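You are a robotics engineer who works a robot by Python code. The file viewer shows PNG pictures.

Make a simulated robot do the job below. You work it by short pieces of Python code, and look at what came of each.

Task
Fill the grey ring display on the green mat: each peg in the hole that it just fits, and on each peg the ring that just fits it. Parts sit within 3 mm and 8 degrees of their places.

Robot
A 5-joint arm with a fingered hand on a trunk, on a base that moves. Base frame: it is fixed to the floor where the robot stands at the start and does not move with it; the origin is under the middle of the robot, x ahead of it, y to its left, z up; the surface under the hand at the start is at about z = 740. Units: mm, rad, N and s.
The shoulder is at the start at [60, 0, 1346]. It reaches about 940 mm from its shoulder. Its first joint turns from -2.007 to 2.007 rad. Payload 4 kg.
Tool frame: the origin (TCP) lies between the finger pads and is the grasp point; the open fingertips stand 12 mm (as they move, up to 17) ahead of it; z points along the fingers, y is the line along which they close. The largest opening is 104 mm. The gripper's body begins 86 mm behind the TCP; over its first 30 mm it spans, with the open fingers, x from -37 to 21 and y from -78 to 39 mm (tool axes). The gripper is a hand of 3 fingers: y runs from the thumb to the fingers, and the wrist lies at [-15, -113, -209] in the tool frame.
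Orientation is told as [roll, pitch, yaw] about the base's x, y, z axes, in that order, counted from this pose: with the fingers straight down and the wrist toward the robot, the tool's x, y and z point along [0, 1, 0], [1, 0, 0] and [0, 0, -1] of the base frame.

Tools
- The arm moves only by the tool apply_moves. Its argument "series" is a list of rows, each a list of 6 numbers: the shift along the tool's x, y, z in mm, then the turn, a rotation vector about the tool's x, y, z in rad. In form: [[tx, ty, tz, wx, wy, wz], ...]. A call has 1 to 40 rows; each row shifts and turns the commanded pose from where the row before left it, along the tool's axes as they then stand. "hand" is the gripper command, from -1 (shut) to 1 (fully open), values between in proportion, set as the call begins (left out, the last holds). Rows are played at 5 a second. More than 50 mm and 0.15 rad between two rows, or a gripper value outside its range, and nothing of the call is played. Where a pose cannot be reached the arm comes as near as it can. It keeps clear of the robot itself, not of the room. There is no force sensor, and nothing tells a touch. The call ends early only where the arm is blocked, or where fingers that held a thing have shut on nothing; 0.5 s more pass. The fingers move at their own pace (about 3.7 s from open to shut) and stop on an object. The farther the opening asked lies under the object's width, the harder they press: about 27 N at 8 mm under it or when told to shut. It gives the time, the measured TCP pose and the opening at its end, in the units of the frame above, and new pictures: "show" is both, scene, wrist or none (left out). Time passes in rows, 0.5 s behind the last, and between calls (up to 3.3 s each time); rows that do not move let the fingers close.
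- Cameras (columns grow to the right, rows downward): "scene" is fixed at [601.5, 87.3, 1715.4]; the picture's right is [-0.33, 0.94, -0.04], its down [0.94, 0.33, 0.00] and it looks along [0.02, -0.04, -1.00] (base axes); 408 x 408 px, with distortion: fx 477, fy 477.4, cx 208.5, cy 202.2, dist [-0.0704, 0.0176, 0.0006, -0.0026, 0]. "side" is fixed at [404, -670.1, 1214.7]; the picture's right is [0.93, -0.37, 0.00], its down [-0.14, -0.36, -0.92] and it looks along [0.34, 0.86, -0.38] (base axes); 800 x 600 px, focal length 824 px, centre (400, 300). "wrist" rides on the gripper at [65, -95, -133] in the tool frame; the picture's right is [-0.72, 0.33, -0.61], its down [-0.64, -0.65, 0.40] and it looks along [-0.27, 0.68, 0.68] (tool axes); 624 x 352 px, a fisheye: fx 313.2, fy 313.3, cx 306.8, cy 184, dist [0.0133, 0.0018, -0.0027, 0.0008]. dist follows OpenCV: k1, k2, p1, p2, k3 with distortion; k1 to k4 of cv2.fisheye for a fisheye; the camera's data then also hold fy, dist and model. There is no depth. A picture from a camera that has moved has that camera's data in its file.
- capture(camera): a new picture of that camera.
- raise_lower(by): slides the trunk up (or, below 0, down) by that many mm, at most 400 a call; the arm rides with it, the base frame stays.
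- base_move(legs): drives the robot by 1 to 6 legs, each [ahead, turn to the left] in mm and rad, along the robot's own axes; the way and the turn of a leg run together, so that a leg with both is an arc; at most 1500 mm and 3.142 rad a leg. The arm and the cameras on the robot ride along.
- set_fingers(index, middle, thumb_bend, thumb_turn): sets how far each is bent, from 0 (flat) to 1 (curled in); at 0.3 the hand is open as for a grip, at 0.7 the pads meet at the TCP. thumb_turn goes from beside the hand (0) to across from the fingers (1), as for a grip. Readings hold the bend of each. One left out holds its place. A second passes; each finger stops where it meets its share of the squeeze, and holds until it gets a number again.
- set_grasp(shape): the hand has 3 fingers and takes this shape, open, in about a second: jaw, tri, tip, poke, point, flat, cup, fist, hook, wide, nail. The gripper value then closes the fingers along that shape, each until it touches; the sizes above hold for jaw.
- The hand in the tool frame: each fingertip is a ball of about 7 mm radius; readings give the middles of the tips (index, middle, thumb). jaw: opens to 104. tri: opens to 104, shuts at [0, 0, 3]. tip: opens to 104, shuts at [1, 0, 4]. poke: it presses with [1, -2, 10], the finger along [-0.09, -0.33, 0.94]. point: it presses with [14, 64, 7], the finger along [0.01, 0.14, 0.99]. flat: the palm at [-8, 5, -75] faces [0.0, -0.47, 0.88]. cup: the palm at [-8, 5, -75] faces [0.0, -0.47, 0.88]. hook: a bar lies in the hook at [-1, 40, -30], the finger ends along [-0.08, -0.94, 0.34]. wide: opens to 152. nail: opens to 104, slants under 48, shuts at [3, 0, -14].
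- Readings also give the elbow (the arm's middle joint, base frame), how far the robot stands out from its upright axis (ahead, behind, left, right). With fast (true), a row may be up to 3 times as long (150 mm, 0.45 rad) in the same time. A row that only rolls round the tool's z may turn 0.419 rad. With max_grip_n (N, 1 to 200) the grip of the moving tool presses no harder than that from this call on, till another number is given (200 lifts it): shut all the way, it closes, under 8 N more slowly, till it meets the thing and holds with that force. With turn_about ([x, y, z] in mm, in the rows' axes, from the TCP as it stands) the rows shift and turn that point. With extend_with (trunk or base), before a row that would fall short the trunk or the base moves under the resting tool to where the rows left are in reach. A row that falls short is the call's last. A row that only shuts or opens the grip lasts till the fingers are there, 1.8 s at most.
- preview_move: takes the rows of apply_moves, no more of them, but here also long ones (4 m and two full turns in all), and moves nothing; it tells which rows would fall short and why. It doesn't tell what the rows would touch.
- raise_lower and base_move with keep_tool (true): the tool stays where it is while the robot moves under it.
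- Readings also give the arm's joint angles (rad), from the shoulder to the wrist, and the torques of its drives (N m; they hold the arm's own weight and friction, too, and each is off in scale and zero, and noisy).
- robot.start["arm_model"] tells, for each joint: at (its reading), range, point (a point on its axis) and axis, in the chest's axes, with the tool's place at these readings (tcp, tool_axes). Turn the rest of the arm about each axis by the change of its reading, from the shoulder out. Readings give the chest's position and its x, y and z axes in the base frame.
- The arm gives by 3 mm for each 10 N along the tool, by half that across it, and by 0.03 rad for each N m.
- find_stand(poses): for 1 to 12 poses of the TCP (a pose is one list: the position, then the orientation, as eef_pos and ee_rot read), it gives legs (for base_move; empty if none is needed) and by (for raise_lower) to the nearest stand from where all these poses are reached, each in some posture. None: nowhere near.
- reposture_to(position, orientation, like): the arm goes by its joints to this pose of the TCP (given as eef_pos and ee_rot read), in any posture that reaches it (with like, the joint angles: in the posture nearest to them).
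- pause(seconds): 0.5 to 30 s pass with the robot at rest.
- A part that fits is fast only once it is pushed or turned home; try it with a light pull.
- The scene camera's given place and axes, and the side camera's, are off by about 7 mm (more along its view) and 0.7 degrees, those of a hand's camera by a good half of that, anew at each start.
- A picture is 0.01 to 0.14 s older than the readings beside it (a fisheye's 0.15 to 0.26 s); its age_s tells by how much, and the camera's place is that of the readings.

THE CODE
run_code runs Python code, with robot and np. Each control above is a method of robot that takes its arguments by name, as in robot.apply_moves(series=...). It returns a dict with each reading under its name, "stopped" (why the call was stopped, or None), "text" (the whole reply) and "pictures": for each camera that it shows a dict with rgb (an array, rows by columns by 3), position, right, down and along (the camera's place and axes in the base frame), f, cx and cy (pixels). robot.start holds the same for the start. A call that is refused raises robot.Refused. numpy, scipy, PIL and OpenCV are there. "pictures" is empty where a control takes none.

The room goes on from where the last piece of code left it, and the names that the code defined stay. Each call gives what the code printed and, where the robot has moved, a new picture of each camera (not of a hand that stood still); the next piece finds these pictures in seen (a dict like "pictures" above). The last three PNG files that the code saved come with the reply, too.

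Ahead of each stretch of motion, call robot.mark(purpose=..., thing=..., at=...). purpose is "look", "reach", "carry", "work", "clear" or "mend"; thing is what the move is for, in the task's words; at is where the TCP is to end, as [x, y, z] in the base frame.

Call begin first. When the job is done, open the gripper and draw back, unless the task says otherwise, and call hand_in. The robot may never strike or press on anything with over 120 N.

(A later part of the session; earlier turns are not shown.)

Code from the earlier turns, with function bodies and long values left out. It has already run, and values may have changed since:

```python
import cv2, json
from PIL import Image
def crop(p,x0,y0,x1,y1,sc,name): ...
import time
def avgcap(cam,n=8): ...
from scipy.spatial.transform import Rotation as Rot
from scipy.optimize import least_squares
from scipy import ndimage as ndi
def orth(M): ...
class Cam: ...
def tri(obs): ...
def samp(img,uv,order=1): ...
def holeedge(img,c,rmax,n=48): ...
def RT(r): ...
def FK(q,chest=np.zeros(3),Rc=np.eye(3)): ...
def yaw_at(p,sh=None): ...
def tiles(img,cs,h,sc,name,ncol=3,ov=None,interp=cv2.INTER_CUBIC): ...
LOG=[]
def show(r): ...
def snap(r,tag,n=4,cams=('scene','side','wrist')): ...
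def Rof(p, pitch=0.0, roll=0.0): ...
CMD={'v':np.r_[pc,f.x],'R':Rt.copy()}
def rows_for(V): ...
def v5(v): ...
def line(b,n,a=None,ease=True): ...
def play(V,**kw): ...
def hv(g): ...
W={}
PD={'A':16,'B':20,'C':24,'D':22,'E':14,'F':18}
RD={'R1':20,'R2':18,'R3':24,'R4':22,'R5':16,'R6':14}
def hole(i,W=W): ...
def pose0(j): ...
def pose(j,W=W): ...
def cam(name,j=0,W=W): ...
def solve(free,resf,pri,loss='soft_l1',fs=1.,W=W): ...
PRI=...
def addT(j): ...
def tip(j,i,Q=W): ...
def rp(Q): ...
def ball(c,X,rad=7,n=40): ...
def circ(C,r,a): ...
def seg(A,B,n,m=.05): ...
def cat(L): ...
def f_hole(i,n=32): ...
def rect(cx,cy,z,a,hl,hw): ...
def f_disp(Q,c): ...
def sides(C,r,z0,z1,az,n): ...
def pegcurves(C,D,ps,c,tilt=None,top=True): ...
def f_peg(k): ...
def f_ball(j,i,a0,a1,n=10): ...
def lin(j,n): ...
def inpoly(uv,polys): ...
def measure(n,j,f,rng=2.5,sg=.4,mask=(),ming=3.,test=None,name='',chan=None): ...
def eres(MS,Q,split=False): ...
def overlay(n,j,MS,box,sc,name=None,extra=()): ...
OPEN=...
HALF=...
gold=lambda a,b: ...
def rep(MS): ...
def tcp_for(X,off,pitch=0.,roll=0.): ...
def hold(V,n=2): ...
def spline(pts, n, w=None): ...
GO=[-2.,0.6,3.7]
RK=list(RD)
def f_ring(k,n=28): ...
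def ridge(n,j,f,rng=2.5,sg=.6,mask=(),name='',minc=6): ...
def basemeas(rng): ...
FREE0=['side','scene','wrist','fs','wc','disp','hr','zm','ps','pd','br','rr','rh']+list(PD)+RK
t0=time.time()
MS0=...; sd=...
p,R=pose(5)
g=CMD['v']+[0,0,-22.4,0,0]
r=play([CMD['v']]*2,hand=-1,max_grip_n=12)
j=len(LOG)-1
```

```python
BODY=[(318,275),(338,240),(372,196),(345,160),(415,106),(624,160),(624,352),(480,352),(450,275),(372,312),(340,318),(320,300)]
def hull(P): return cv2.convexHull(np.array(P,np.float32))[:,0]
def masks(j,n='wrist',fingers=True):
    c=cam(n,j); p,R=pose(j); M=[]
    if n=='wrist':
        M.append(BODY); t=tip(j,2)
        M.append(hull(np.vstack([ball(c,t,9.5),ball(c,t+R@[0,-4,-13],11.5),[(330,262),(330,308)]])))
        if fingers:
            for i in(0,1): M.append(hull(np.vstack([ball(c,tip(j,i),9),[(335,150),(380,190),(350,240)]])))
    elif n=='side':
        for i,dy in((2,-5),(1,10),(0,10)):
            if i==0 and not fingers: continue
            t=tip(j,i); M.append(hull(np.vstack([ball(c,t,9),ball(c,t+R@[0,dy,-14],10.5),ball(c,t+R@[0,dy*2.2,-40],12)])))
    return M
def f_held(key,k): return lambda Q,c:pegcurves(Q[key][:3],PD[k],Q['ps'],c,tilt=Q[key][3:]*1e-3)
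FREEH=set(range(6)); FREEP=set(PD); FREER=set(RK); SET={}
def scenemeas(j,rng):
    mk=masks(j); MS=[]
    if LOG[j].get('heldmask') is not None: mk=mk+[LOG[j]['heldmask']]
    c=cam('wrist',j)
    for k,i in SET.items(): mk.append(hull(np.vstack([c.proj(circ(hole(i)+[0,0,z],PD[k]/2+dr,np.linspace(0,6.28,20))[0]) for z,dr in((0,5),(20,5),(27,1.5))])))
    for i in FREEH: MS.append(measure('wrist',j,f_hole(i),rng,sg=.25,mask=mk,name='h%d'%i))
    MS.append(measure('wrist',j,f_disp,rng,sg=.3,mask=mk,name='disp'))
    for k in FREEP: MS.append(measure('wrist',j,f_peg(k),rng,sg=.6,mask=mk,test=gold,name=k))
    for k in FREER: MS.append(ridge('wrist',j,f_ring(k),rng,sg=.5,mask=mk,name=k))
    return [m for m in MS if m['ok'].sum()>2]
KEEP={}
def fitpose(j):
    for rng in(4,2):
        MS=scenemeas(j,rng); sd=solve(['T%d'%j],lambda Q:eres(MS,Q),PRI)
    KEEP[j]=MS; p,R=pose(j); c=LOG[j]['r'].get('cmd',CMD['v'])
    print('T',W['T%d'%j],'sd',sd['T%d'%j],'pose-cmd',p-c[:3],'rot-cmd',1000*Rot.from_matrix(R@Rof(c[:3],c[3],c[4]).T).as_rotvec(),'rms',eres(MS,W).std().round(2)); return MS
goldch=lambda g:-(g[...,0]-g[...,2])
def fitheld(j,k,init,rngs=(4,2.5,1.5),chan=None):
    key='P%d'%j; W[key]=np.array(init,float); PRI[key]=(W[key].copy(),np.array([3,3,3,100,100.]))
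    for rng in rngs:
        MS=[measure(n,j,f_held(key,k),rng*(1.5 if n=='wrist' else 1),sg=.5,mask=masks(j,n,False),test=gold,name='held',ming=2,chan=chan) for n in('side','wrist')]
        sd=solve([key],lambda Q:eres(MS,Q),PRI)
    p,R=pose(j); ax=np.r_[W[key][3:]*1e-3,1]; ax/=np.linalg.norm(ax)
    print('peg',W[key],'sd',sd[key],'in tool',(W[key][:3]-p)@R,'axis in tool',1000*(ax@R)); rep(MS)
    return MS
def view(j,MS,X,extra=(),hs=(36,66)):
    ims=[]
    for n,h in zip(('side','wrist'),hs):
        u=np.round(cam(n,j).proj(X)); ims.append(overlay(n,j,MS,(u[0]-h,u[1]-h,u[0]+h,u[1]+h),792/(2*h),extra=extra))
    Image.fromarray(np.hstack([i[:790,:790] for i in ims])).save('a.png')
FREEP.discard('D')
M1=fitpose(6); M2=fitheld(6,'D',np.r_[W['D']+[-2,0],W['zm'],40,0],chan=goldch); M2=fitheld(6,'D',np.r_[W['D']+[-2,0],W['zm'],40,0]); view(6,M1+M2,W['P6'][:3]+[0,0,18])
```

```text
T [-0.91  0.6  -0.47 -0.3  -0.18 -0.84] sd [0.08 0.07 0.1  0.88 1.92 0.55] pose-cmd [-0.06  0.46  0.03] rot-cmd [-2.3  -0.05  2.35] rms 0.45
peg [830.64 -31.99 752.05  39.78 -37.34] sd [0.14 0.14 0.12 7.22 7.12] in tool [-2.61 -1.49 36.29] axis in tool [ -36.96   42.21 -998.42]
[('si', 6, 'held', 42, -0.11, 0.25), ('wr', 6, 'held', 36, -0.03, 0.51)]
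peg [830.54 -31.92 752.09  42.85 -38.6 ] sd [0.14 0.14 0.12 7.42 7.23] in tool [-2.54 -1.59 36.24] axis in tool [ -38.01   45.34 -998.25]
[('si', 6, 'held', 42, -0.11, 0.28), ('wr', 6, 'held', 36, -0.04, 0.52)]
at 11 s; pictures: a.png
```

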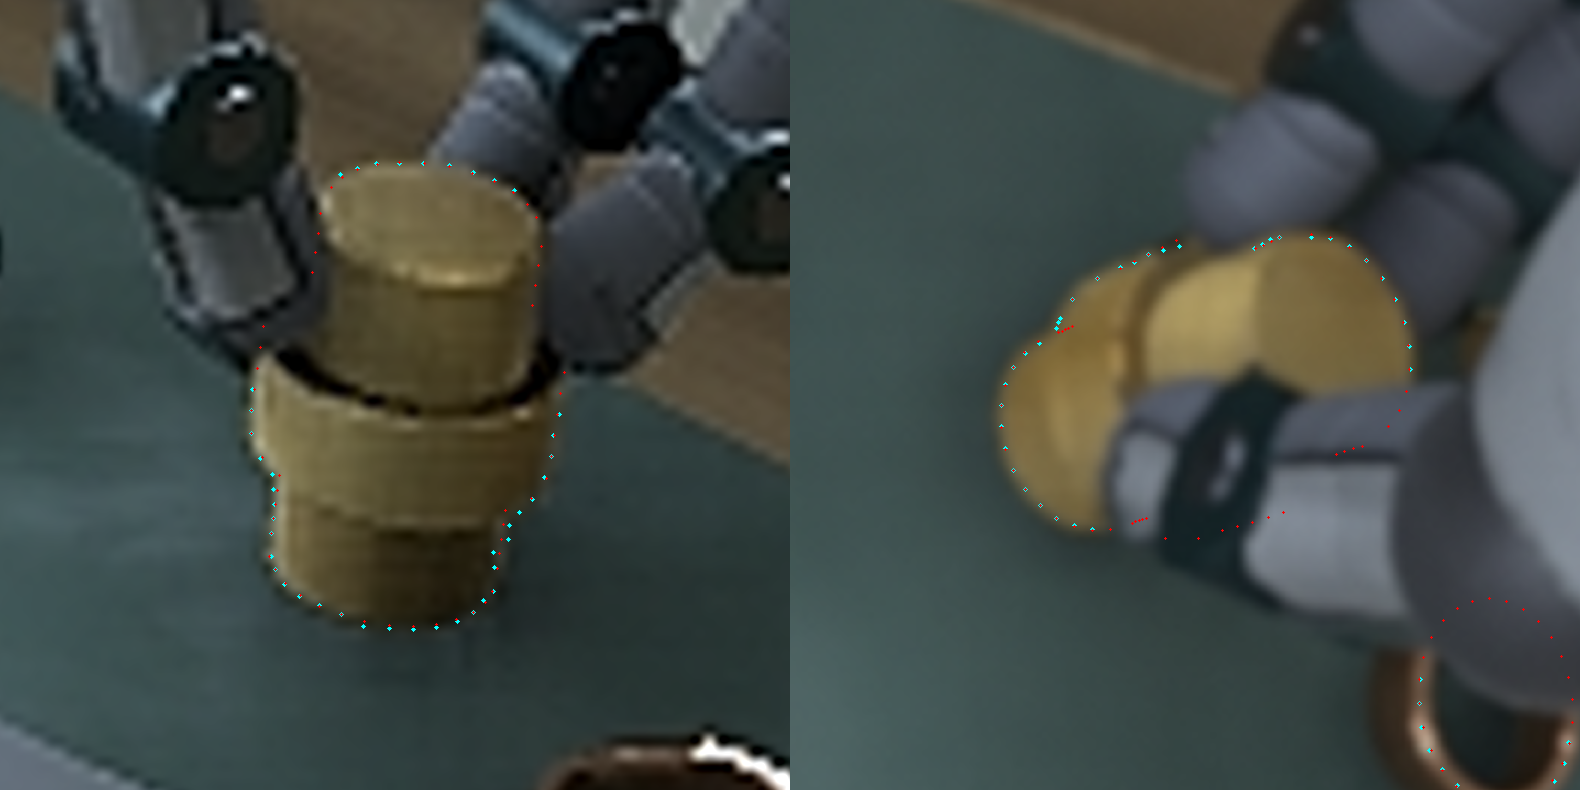

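```python
def inhand(j):
    p,R=pose(j); v=W['P%d'%j]; ax=Rot.from_rotvec([-v[4]*1e-3,v[3]*1e-3,0]).apply([0,0,1]); return (v[:3]-p)@R,ax@R
def place_pose(X,off,ax):
    f=least_squares(lambda v:(Rof(tcp_for(X,off,*v)[:3],*v)@ax)[:2],[0,0]); return tcp_for(X,off,*f.x)
def predict(j,off,ax):
    p,R=pose(j); return np.r_[p+R@off,1000*(R@ax)[:2]]
def pegmask(j,k,v):
    c=cam('wrist',j); return hull(np.vstack([c.proj(circ(v[:3]+[0,0,z],PD[k]/2+dr,np.linspace(0,6.28,20))[0]) for z,dr in((0,2),(13,5),(25,5),(39,2))]))
def look(r,k,off,ax,tag,i=None):
    snap(r,tag); j=len(LOG)-1; addT(j); LOG[j]['heldmask']=pegmask(j,k,predict(j,off,ax))
    M1=fitpose(j); M2=fitheld(j,k,predict(j,off,ax)); view(j,M1+M2,W['P%d'%j][:3]+[0,0,15],extra=[] if i is None else [f_hole(i)]); LOG[j]['M2']=M2
    if i is not None: print('j',j,'peg bottom - hole',W['P%d'%j][:3]-hole(i))
    return j
off,ax=inhand(6); tgt=place_pose(hole(1)+[0,0,3],off,ax); print(tgt.tolist())
robot.mark(purpose='carry',thing='22 mm peg',at=(tgt[:3]-[0,0,16.5]).tolist())
V=spline([CMD['v']+[0,0,45,0,0],tgt+[0,0,25,0,0],tgt],9); print(np.array(V)[:,:3])
r=play(hold(V)); j=look(r,'D',off,ax,'aboveH1',1)
```

```text
[730.6727426761611, -64.53163822425516, 811.7827952903251, -0.046318293037651344, -0.059668672761021765]
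[[831.71 -30.07 794.28]
 [826.5  -31.85 805.36]
 [813.98 -36.12 816.01]
 [796.52 -42.08 823.22]
 [777.17 -48.67 826.78]
 [758.41 -55.07 826.93]
 [742.56 -60.48 823.76]
 [732.6  -63.87 817.34]
 [730.67 -64.53 811.78]]
t 13.8 stopped None cmd [730.67 -64.53 811.78] meas [729.6 -64.9 810.4] err [-1.07 -0.37 -1.38] rot err(tool,mrad) [ 8.28 -2.77 -3.39] gap 15.9 tips [[5.7, 11.3, 3.1], [-10.7, 15.2, 3.7], [0.4, -15.5, 3.3]] tq [0.62, -17.93, 0.57, -4.79, 0.04, -0.6, -0.12] chest z 1185.5
T [ 0.28  0.31  0.56  0.26 -2.35 -2.27] sd [0.04 0.04 0.1  0.73 0.77 0.31] pose-cmd [-0.79 -0.06 -0.82] rot-cmd [-1.91  6.28  0.67] rms 0.78
peg [729.43 -68.47 774.97  -0.65   0.41] sd [0.13 0.15 0.13 6.95 7.48] in tool [-2.44 -1.54 36.09] axis in tool [ -40.15   38.63 -998.45]
[('si', 7, 'held', 37, -0.21, 0.38), ('wr', 7, 'held', 37, 0.0, 0.52)]
j 7 peg bottom - hole [-0.96 -0.02  2.34]
at 14 s; pictures: scene, wrist, side, a.png
```

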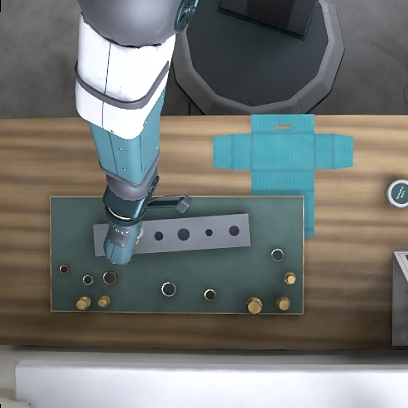

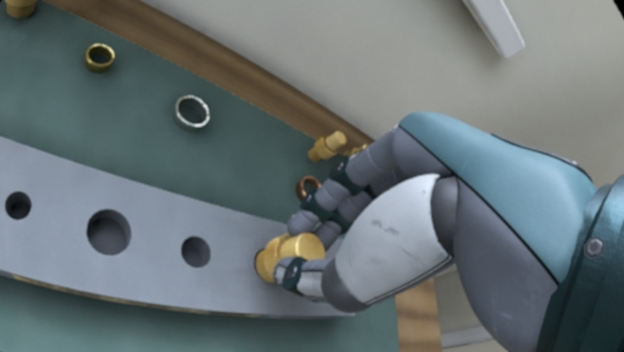

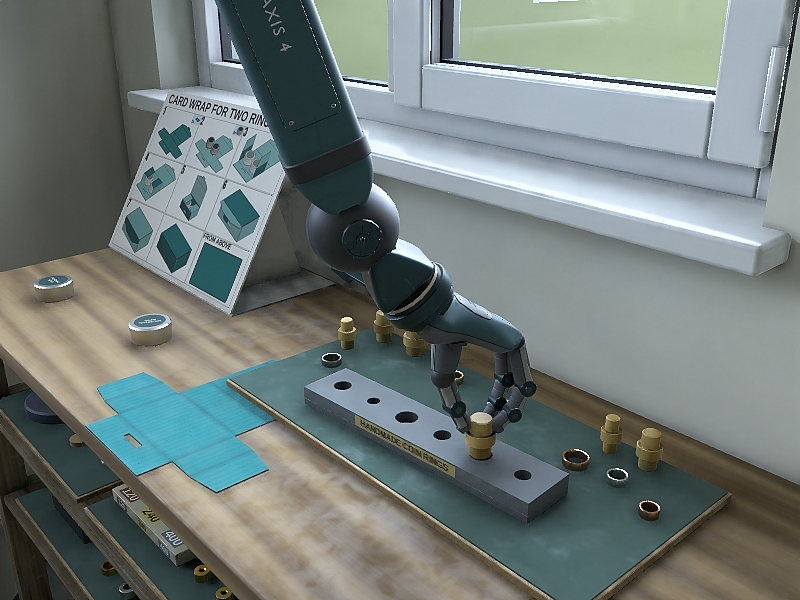

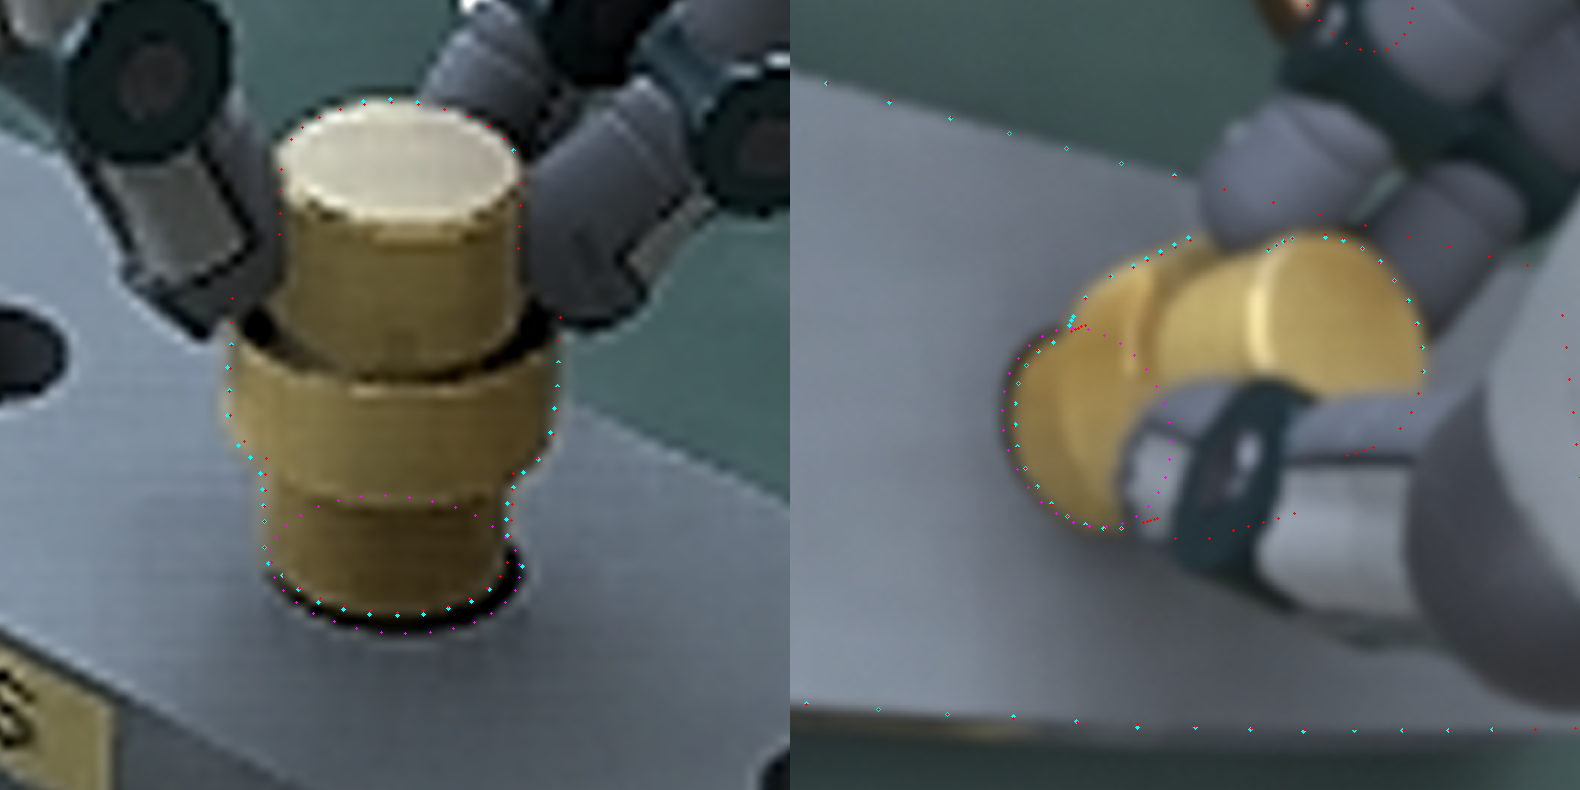

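```python
off,ax=inhand(j)
r=play(hold([CMD['v']+[.9,0,-1.5,0,0]],1)); j=look(r,'D',off,ax,'mouthH1',1)
```

```text
t 14.5 stopped None cmd [731.57 -64.53 810.28] meas [730.3 -65.8 810.5] err [-1.27 -1.27  0.22] rot err(tool,mrad) [-1.7   0.23 -2.79] gap 15.5 tips [[5.7, 11.3, 3.1], [-10.4, 13.3, 4.0], [0.3, -17.1, 3.3]] tq [0.85, -17.9, 0.53, -3.81, -0.03, -0.76, -0.16] chest z 1185.5
T [ 0.7   1.75 -1.17 -0.79  0.67 -4.03] sd [0.04 0.04 0.1  0.7  0.76 0.31] pose-cmd [-0.58  0.49 -0.96] rot-cmd [-0.82 -0.93 -1.17] rms 0.75
peg [730.43 -67.84 773.02   4.36  -9.66] sd [0.15 0.15 0.18 8.56 8.16] in tool [-2.42 -1.92 36.38] axis in tool [ -48.02   51.56 -997.51]
[('si', 8, 'held', 36, -0.3, 0.52), ('wr', 8, 'held', 36, -0.01, 0.51)]
j 8 peg bottom - hole [0.05 0.61 0.39]
at 15 s; pictures: scene, wrist, side, a.png
```

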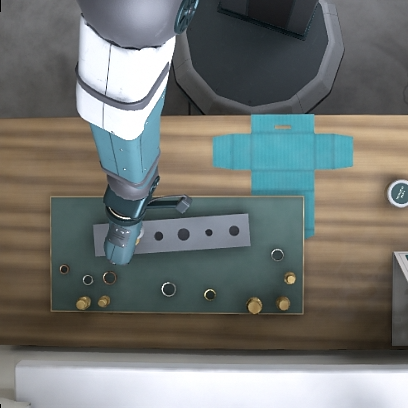

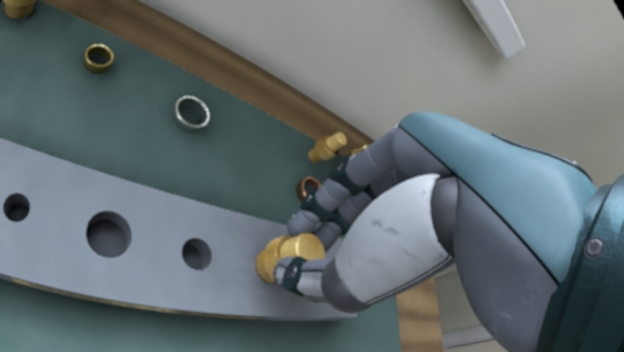

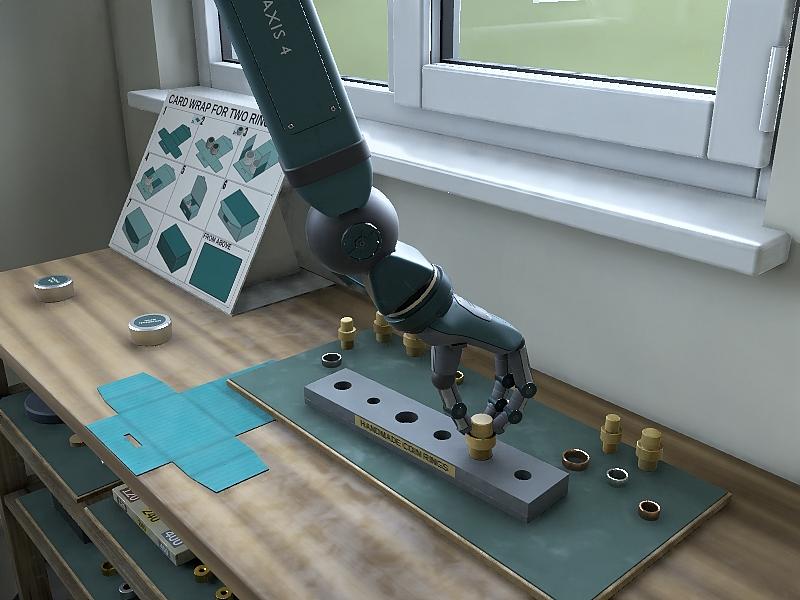

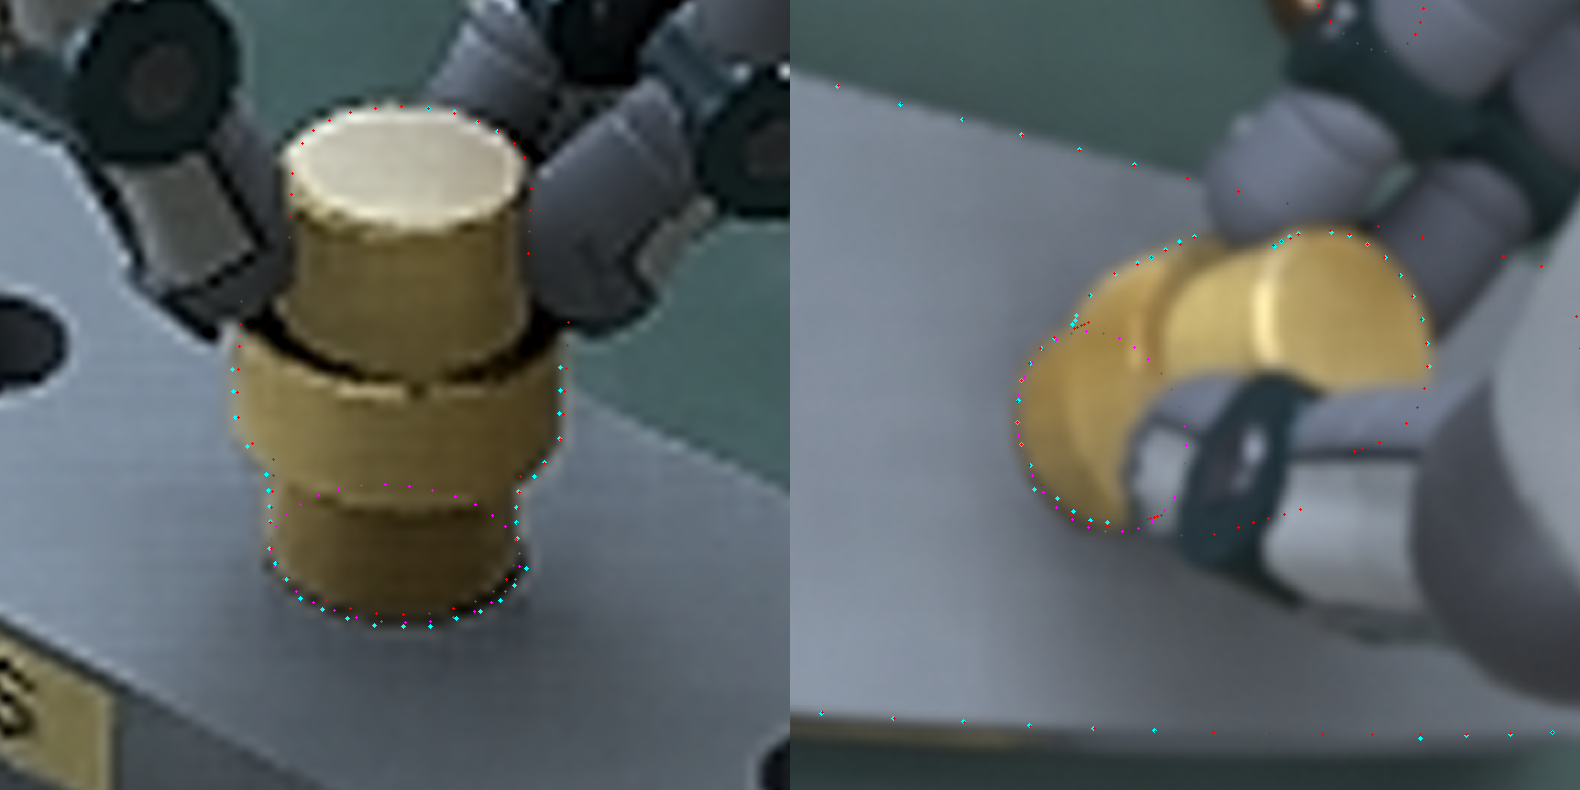

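```python
def ecc(n,j0,j1,box,fn=None):
    x0,y0,x1,y1=box; fn=fn or (lambda a:np.clip((a[...,0]-a[...,2])/(a[...,0]+a[...,2]+20),0.05,.25))
    a=fn(LOG[j0][n]['avg'][y0:y1,x0:x1]).astype(np.float32);b=fn(LOG[j1][n]['avg'][y0:y1,x0:x1]).astype(np.float32)
    c,M=cv2.findTransformECC(a,b,np.eye(2,3,dtype=np.float32),cv2.MOTION_TRANSLATION); return round(c,3),M[:,2]
print(ecc('wrist',7,8,(248,228,330,290)),ecc('wrist',6,7,(248,228,330,290)),ecc('side',7,8,(460,408,502,464)))
for jj in(7,8):
    M2=fitheld(jj,'D',W['P%d'%jj],chan=goldch); print(W['P%d'%jj][:3]-hole(1),predict(jj,*inhand(7))[:3]-hole(1))
```

```text
(0.997, array([0.2 , 0.29], dtype=float32)) (0.995, array([0.07, 0.19], dtype=float32)) (0.996, array([0.69, 0.98], dtype=float32))
peg [729.35 -68.43 774.96   0.85  -1.39] sd [0.13 0.14 0.14 7.07 7.47] in tool [-2.4  -1.62 36.09] axis in tool [ -41.81   40.27 -998.31]
[('si', 7, 'held', 38, -0.25, 0.34), ('wr', 7, 'held', 37, 0.03, 0.51)]
[-1.04  0.02  2.34] [-1.04  0.02  2.34]
peg [730.44 -67.87 772.99   4.2   -9.16] sd [0.14 0.14 0.15 7.99 7.87] in tool [-2.45 -1.91 36.41] axis in tool [ -47.53   51.36 -997.55]
[('si', 8, 'held', 36, -0.33, 0.28), ('wr', 8, 'held', 36, 0.0, 0.44)]
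[0.05 0.57 0.37] [0.33 0.61 0.7 ]
at 15 s; pictures: none, as the robot has not moved
```

```python
def look(r,k,off,ax,tag,i=None):
    snap(r,tag); j=len(LOG)-1; c=CMD['v']; LOG[j]['p0']=(c[:3]+[-.3,.3,-.5],Rof(c[:3],c[3],c[4])); addT(j); PRI['T%d'%j]=(0,np.array([.7,.7,1,3,3,2.]))
    LOG[j]['heldmask']=pegmask(j,k,predict(j,off,ax))
    M1=fitpose(j); M2=fitheld(j,k,predict(j,off,ax),chan=goldch,i=i); view(j,M1+M2,W['P%d'%j][:3]+[0,0,15],extra=[] if i is None else [f_hole(i)]); LOG[j]['M2']=M2
    if i is not None: print('j',j,'peg bottom - hole',W['P%d'%j][:3]-hole(i),'by hand pose',predict(j,off,ax)[:3]-hole(i))
    return j
def fitheld(j,k,init,rngs=(4,2.5,1.5),chan=goldch,i=None):
    key='P%d'%j; W[key]=np.array(init,float); PRI[key]=(W[key].copy(),np.array([3,3,3,100,100.]))
    for rng in rngs:
        MS=[measure(n,j,f_held(key,k),rng*(1.5 if n=='wrist' else 1),sg=.5,mask=masks(j,n,False),test=gold,name='held',ming=2,chan=chan) for n in('side','wrist')]
        if i is not None:
            for m in MS: m['ok']&=m['f'](W,cam(m['n'],j))[0][:,2]>W['disp'][2]-.5
        sd=solve([key],lambda Q:eres(MS,Q),PRI)
    o,a=inhand(j)
    print('peg',W[key],'sd',sd[key],'in tool',o,'axis in tool',1000*a); rep(MS)
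    return MS
off,ax=inhand(8)
c=CMD['v'].copy()
r=play(hold([c+[-.1,-.5,-.2,0,0],c+[-.1,-.5,-1.5,0,0],c+[-.1,-.5,-4,0,0]],1)); j=look(r,'D',off,ax,'inH1',1)
```

```text
t 15.6 stopped None cmd [731.47 -65.03 806.28] meas [731.4 -64.4 804.7] err [-0.07  0.63 -1.58] rot err(tool,mrad) [-1.65  0.18 -1.67] gap 15.4 tips [[5.7, 11.3, 3.1], [-10.4, 13.3, 4.0], [0.3, -17.1, 3.3]] tq [0.75, -18.02, 0.52, -5.04, 0.04, -0.76, -0.13] chest z 1185.5
T [ 0.19 -0.2   0.39 -1.77 -0.29 -0.4 ] sd [0.04 0.04 0.11 0.74 0.83 0.32] pose-cmd [-0.11  0.1  -0.11] rot-cmd [-1.77 -0.29 -0.4 ] rms 0.81
peg [730.69 -68.48 769.87   8.57 -20.16] sd [ 0.25  0.29  0.15 11.09 12.19] in tool [-2.14 -2.03 36.36] axis in tool [ -59.08   56.1  -996.68]
[('si', 9, 'held', 26, -0.17, 0.35), ('wr', 9, 'held', 22, -0.13, 0.49)]
j 9 peg bottom - hole [ 0.3  -0.03 -2.76] by hand pose [ 0.39 -0.35 -2.78]
at 16 s; pictures: scene, wrist, side, a.png
```

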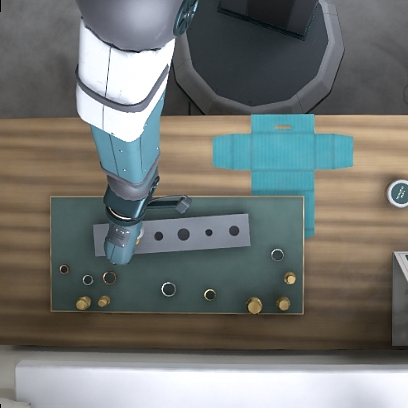

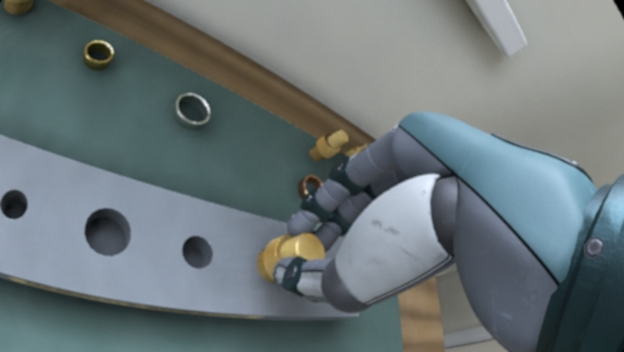

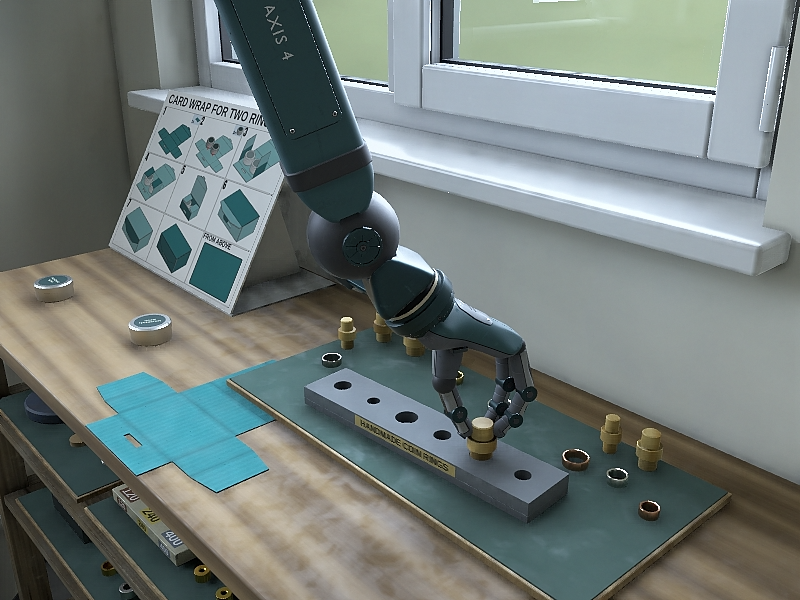

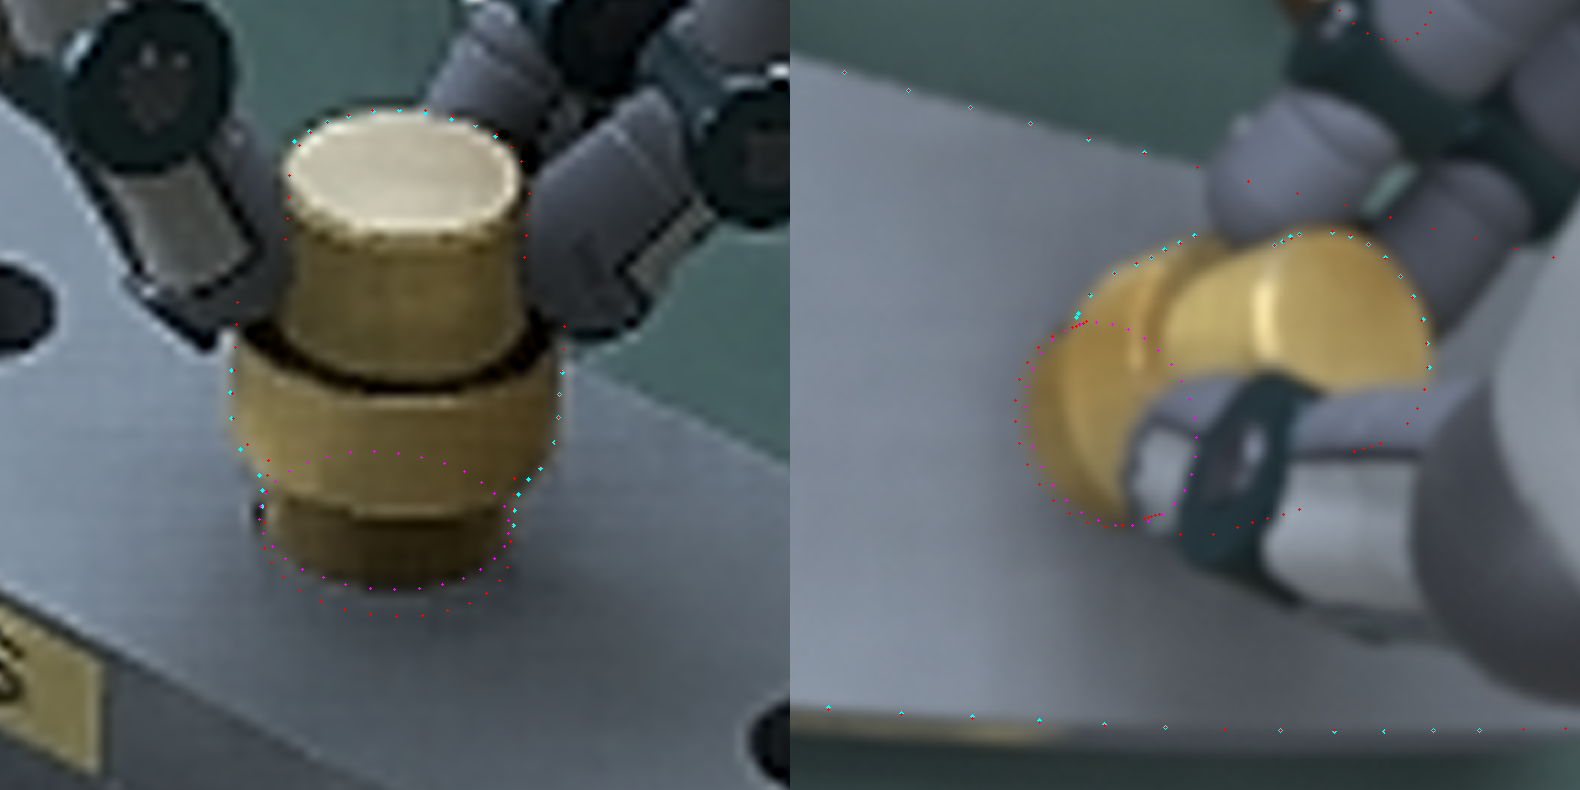

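```python
c=CMD['v'].copy()
r=play(hold(line(c+[-.3,.3,-12,0,0],4),1)); j=look(r,'D',off,ax,'homeH1',1)
```

```text
t 17.1 stopped None cmd [731.17 -64.73 794.28] meas [730.7 -64.4 795.8] err [-0.47  0.33  1.52] rot err(tool,mrad) [-1.71  0.25 -3.22] gap 14.9 tips [[5.7, 11.3, 3.1], [-11.8, 13.6, 3.2], [-0.8, -17.2, 3.0]] tq [0.97, -16.28, 0.63, -3.56, -0.04, -0.33, -0.23] chest z 1185.5
T [ 0.25  0.04  1.43 -1.45 -0.01 -0.76] sd [0.04 0.03 0.11 0.8  0.81 0.32] pose-cmd [-0.05  0.34  0.93] rot-cmd [-1.45 -0.01 -0.76] rms 0.8
peg [730.43 -68.96 759.93  -7.56  18.04] sd [ 0.39  0.37  0.15 15.69 14.98] in tool [-3.22 -1.9  35.39] axis in tool [ -22.21   36.43 -999.09]
[('si', 10, 'held', 20, -0.05, 0.13), ('wr', 10, 'held', 21, 0.03, 0.3)]
j 10 peg bottom - hole [  0.04  -0.52 -12.7 ] by hand pose [  0.14   0.2  -13.74]
at 17 s; pictures: scene, wrist, side, a.png
```

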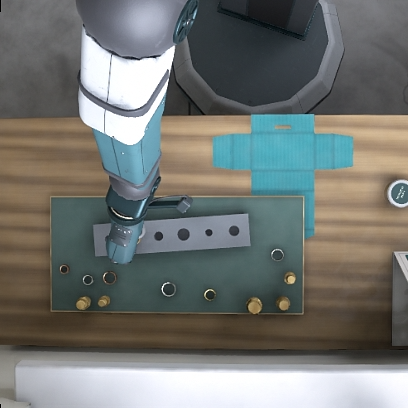

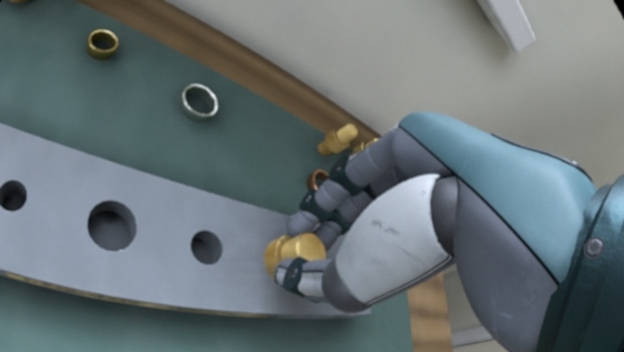

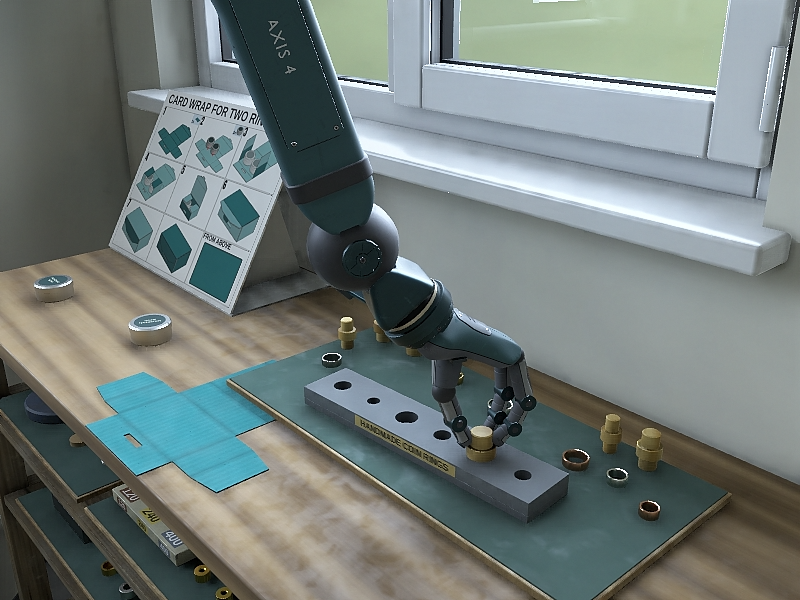

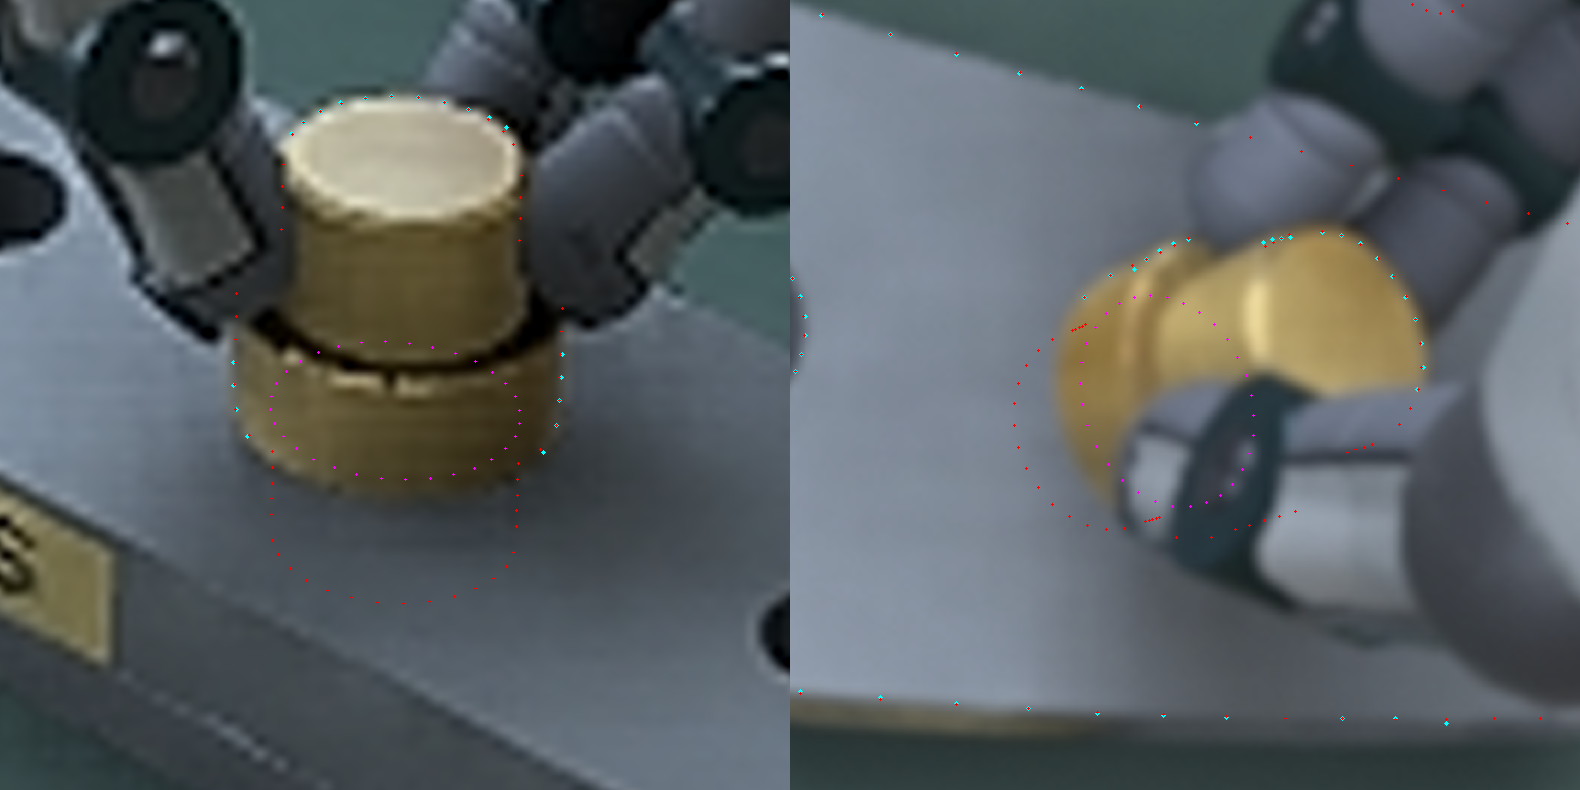

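```python
SET['D']=1; FREEH.discard(1)
def release(thing,gap,up=22):
    c=CMD['v'].copy(); robot.mark(purpose='clear',thing=thing,at=(c[:3]+[0,0,up]).tolist())
    return play([c]+line(c+[0,0,up,0,0],2),hand=hv(gap))
def plain(r,tag):
    snap(r,tag); j=len(LOG)-1; c=CMD['v']; LOG[j]['p0']=(c[:3]+[-.1,.3,-.3],Rof(c[:3],c[3],c[4])); addT(j); PRI['T%d'%j]=(0,np.array([.7,.7,1,3,3,2.])); return j
BIAS=np.array([0,.3,0,0,0])
release('22 mm peg',35)
g=tcp_for(np.r_[W['E'],W['zm']],[-3.,.3,36.2])-BIAS
robot.mark(purpose='reach',thing='14 mm peg',at=g[:3].tolist())
V=spline([CMD['v']+[30,0,12,0,0],g+[0,0,45,0,0],g+[0,0,45,0,0],g],9); print(np.array(V)[:,:3]-g[:3])
```

```text
t 18.9 stopped None cmd [731.17 -64.73 816.28] meas [729.3 -65.7 816.4] err [-1.87 -0.97  0.12] rot err(tool,mrad) [-1.71  0.25 -3.22] gap 36.4 tips [[7.4, 24.2, 4.0], [-11.4, 24.2, 4.0], [0.2, -26.4, 3.0]] tq [0.63, -17.18, 0.51, -4.77, -0.06, -0.65, -0.13] chest z 1185.5
[[-132.79   15.     30.64]
 [-117.04   13.86   33.95]
 [ -95.27   11.72   37.04]
 [ -69.86    8.87   39.36]
 [ -43.21    5.63   40.18]
 [ -17.97    2.4    37.37]
 [  -1.98    0.27   23.76]
 [  -0.04    0.01    7.8 ]
 [   0.      0.      0.  ]]
at 19 s; pictures: scene, wrist, side
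```

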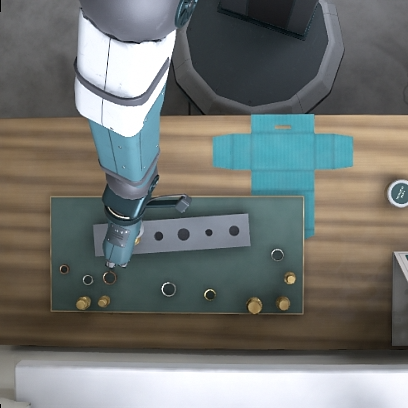

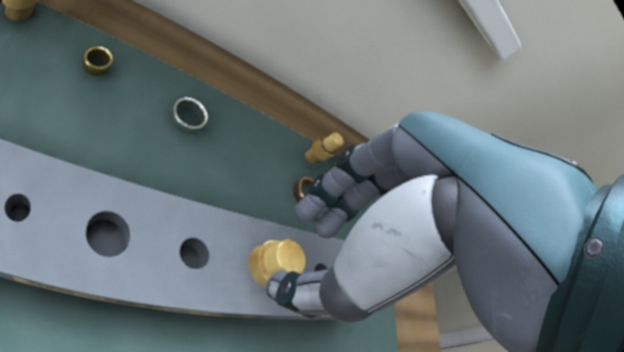

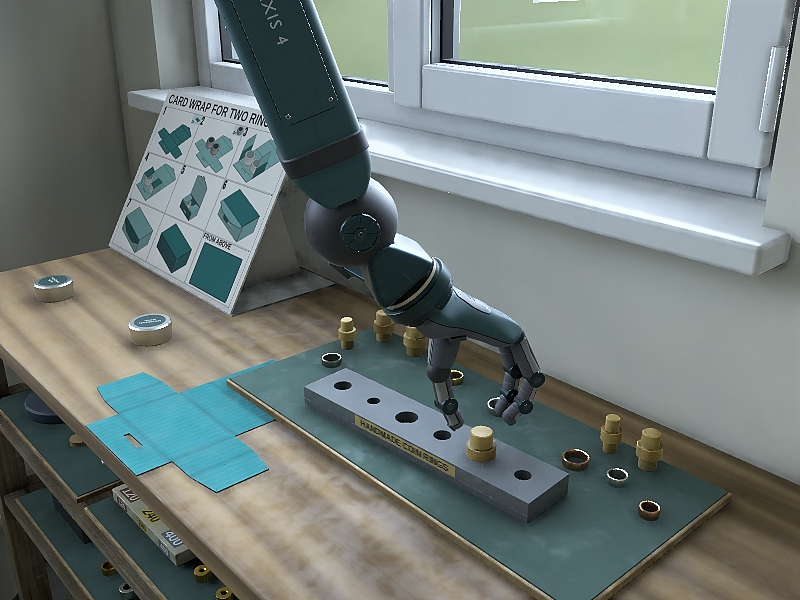

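```python
r=play(V,hand=hv(30))
r=play([CMD['v']],hand=-1); FREEP.discard('E')
j=look(r,'E',np.array([-3,0,36.2]),np.array([0,0,-1.]),'gripE')
```

```text
t 21.1 stopped None cmd [871.39 -79.97 788.02] meas [869.6 -80.  787.7] err [-1.79 -0.03 -0.32] rot err(tool,mrad) [-0.   1.   0.1] gap 29.6 tips [[5.7, 22.1, 4.7], [-10.9, 22.3, 3.5], [-0.3, -22.8, 3.1]] tq [0.55, -22.19, -0.01, -6.14, -0.02, -0.71, -0.16] chest z 1185.5
t 22.9 stopped None cmd [871.39 -79.97 788.02] meas [869.6 -80.  788. ] err [-1.79 -0.03 -0.02] rot err(tool,mrad) [-1.   1.   0.1] gap 6.1 tips [[5.1, 3.2, 1.2], [-10.7, 13.6, 3.9], [1.4, -5.8, 2.6]] tq [0.86, -21.07, 0.96, -7.04, -0.09, -0.66, -0.11] chest z 1185.5
T [-0.91  1.42  1.03  0.74  1.04 -0.59] sd [0.1  0.1  0.16 1.77 2.85 0.63] pose-cmd [-1.21  1.72  0.53] rot-cmd [ 0.74  1.04 -0.59] rms 0.43
peg [870.54 -82.54 752.6   45.38 -76.66] sd [ 0.14  0.15  0.17 14.48 15.56] in tool [-4.22  0.96 35.95] axis in tool [ -69.31   53.92 -996.14]
[('si', 11, 'held', 40, -0.25, 0.31), ('wr', 11, 'held', 27, 0.26, 0.24)]
at 23 s; pictures: scene, wrist, side, a.png
```

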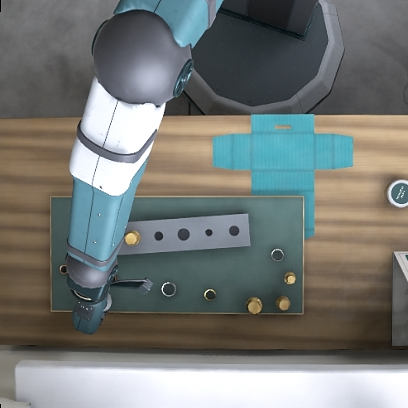

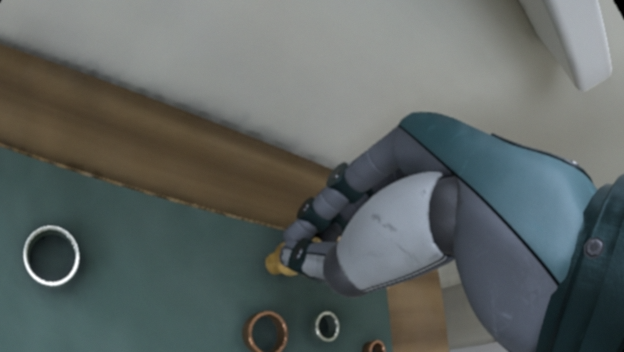

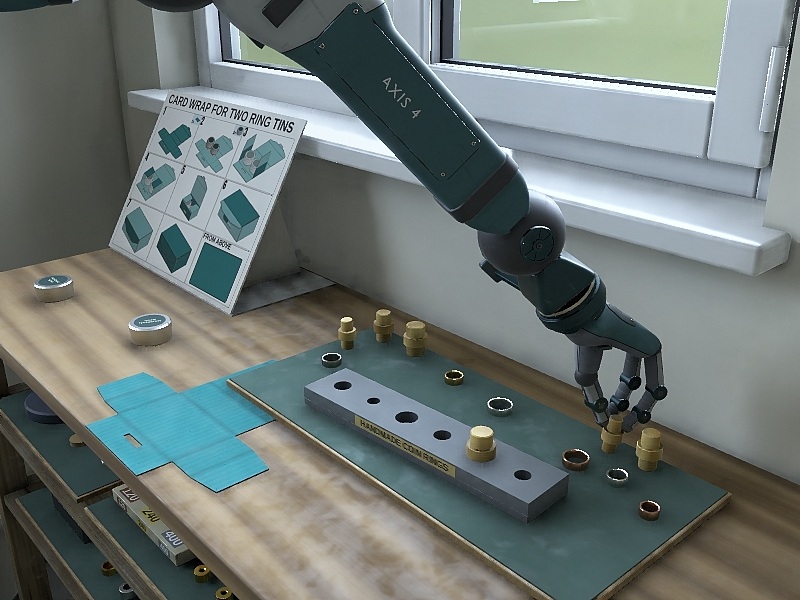

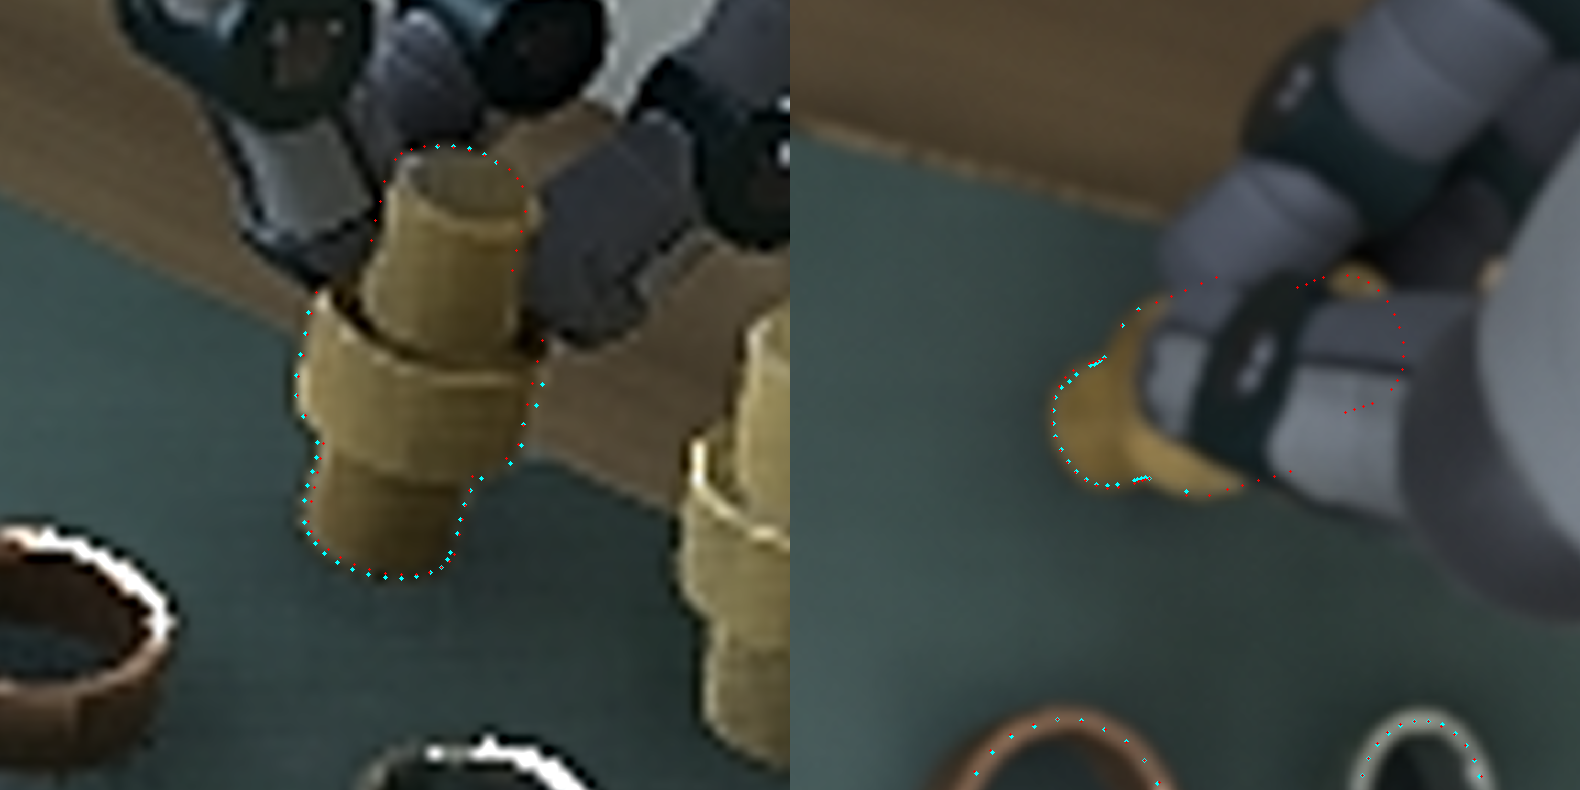

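```python
robot.mark(purpose='mend',thing='14 mm peg',at=CMD['v'][:3].tolist())
r=play([CMD['v']],hand=hv(21))
j=look(r,'E',np.array([-4,1,36.5]),np.array([0,0,-1.]),'openE')
```

```text
t 24.2 stopped None cmd [871.39 -79.97 788.02] meas [869.6 -80.  788. ] err [-1.79 -0.03 -0.02] rot err(tool,mrad) [-1.   1.   0.1] gap 20.4 tips [[5.9, 16.8, 3.7], [-11.2, 18.2, 3.9], [0.0, -17.5, 3.3]] tq [0.77, -21.76, 0.34, -6.94, 0.02, -0.56, -0.16] chest z 1185.5
T [-0.86  1.39  1.02  0.7   0.72 -0.78] sd [0.1  0.1  0.16 1.78 2.85 0.64] pose-cmd [-1.16  1.69  0.52] rot-cmd [ 0.7   0.72 -0.78] rms 0.44
peg [870.27 -82.99 751.49   9.25  -4.56] sd [0.15 0.13 0.13 6.06 6.28] in tool [-4.69  0.7  37.04] axis in tool [  -2.69    8.97 -999.96]
[('si', 12, 'held', 48, -0.11, 0.26), ('wr', 12, 'held', 36, 0.04, 0.74)]
at 24 s; pictures: scene, wrist, side, a.png
```

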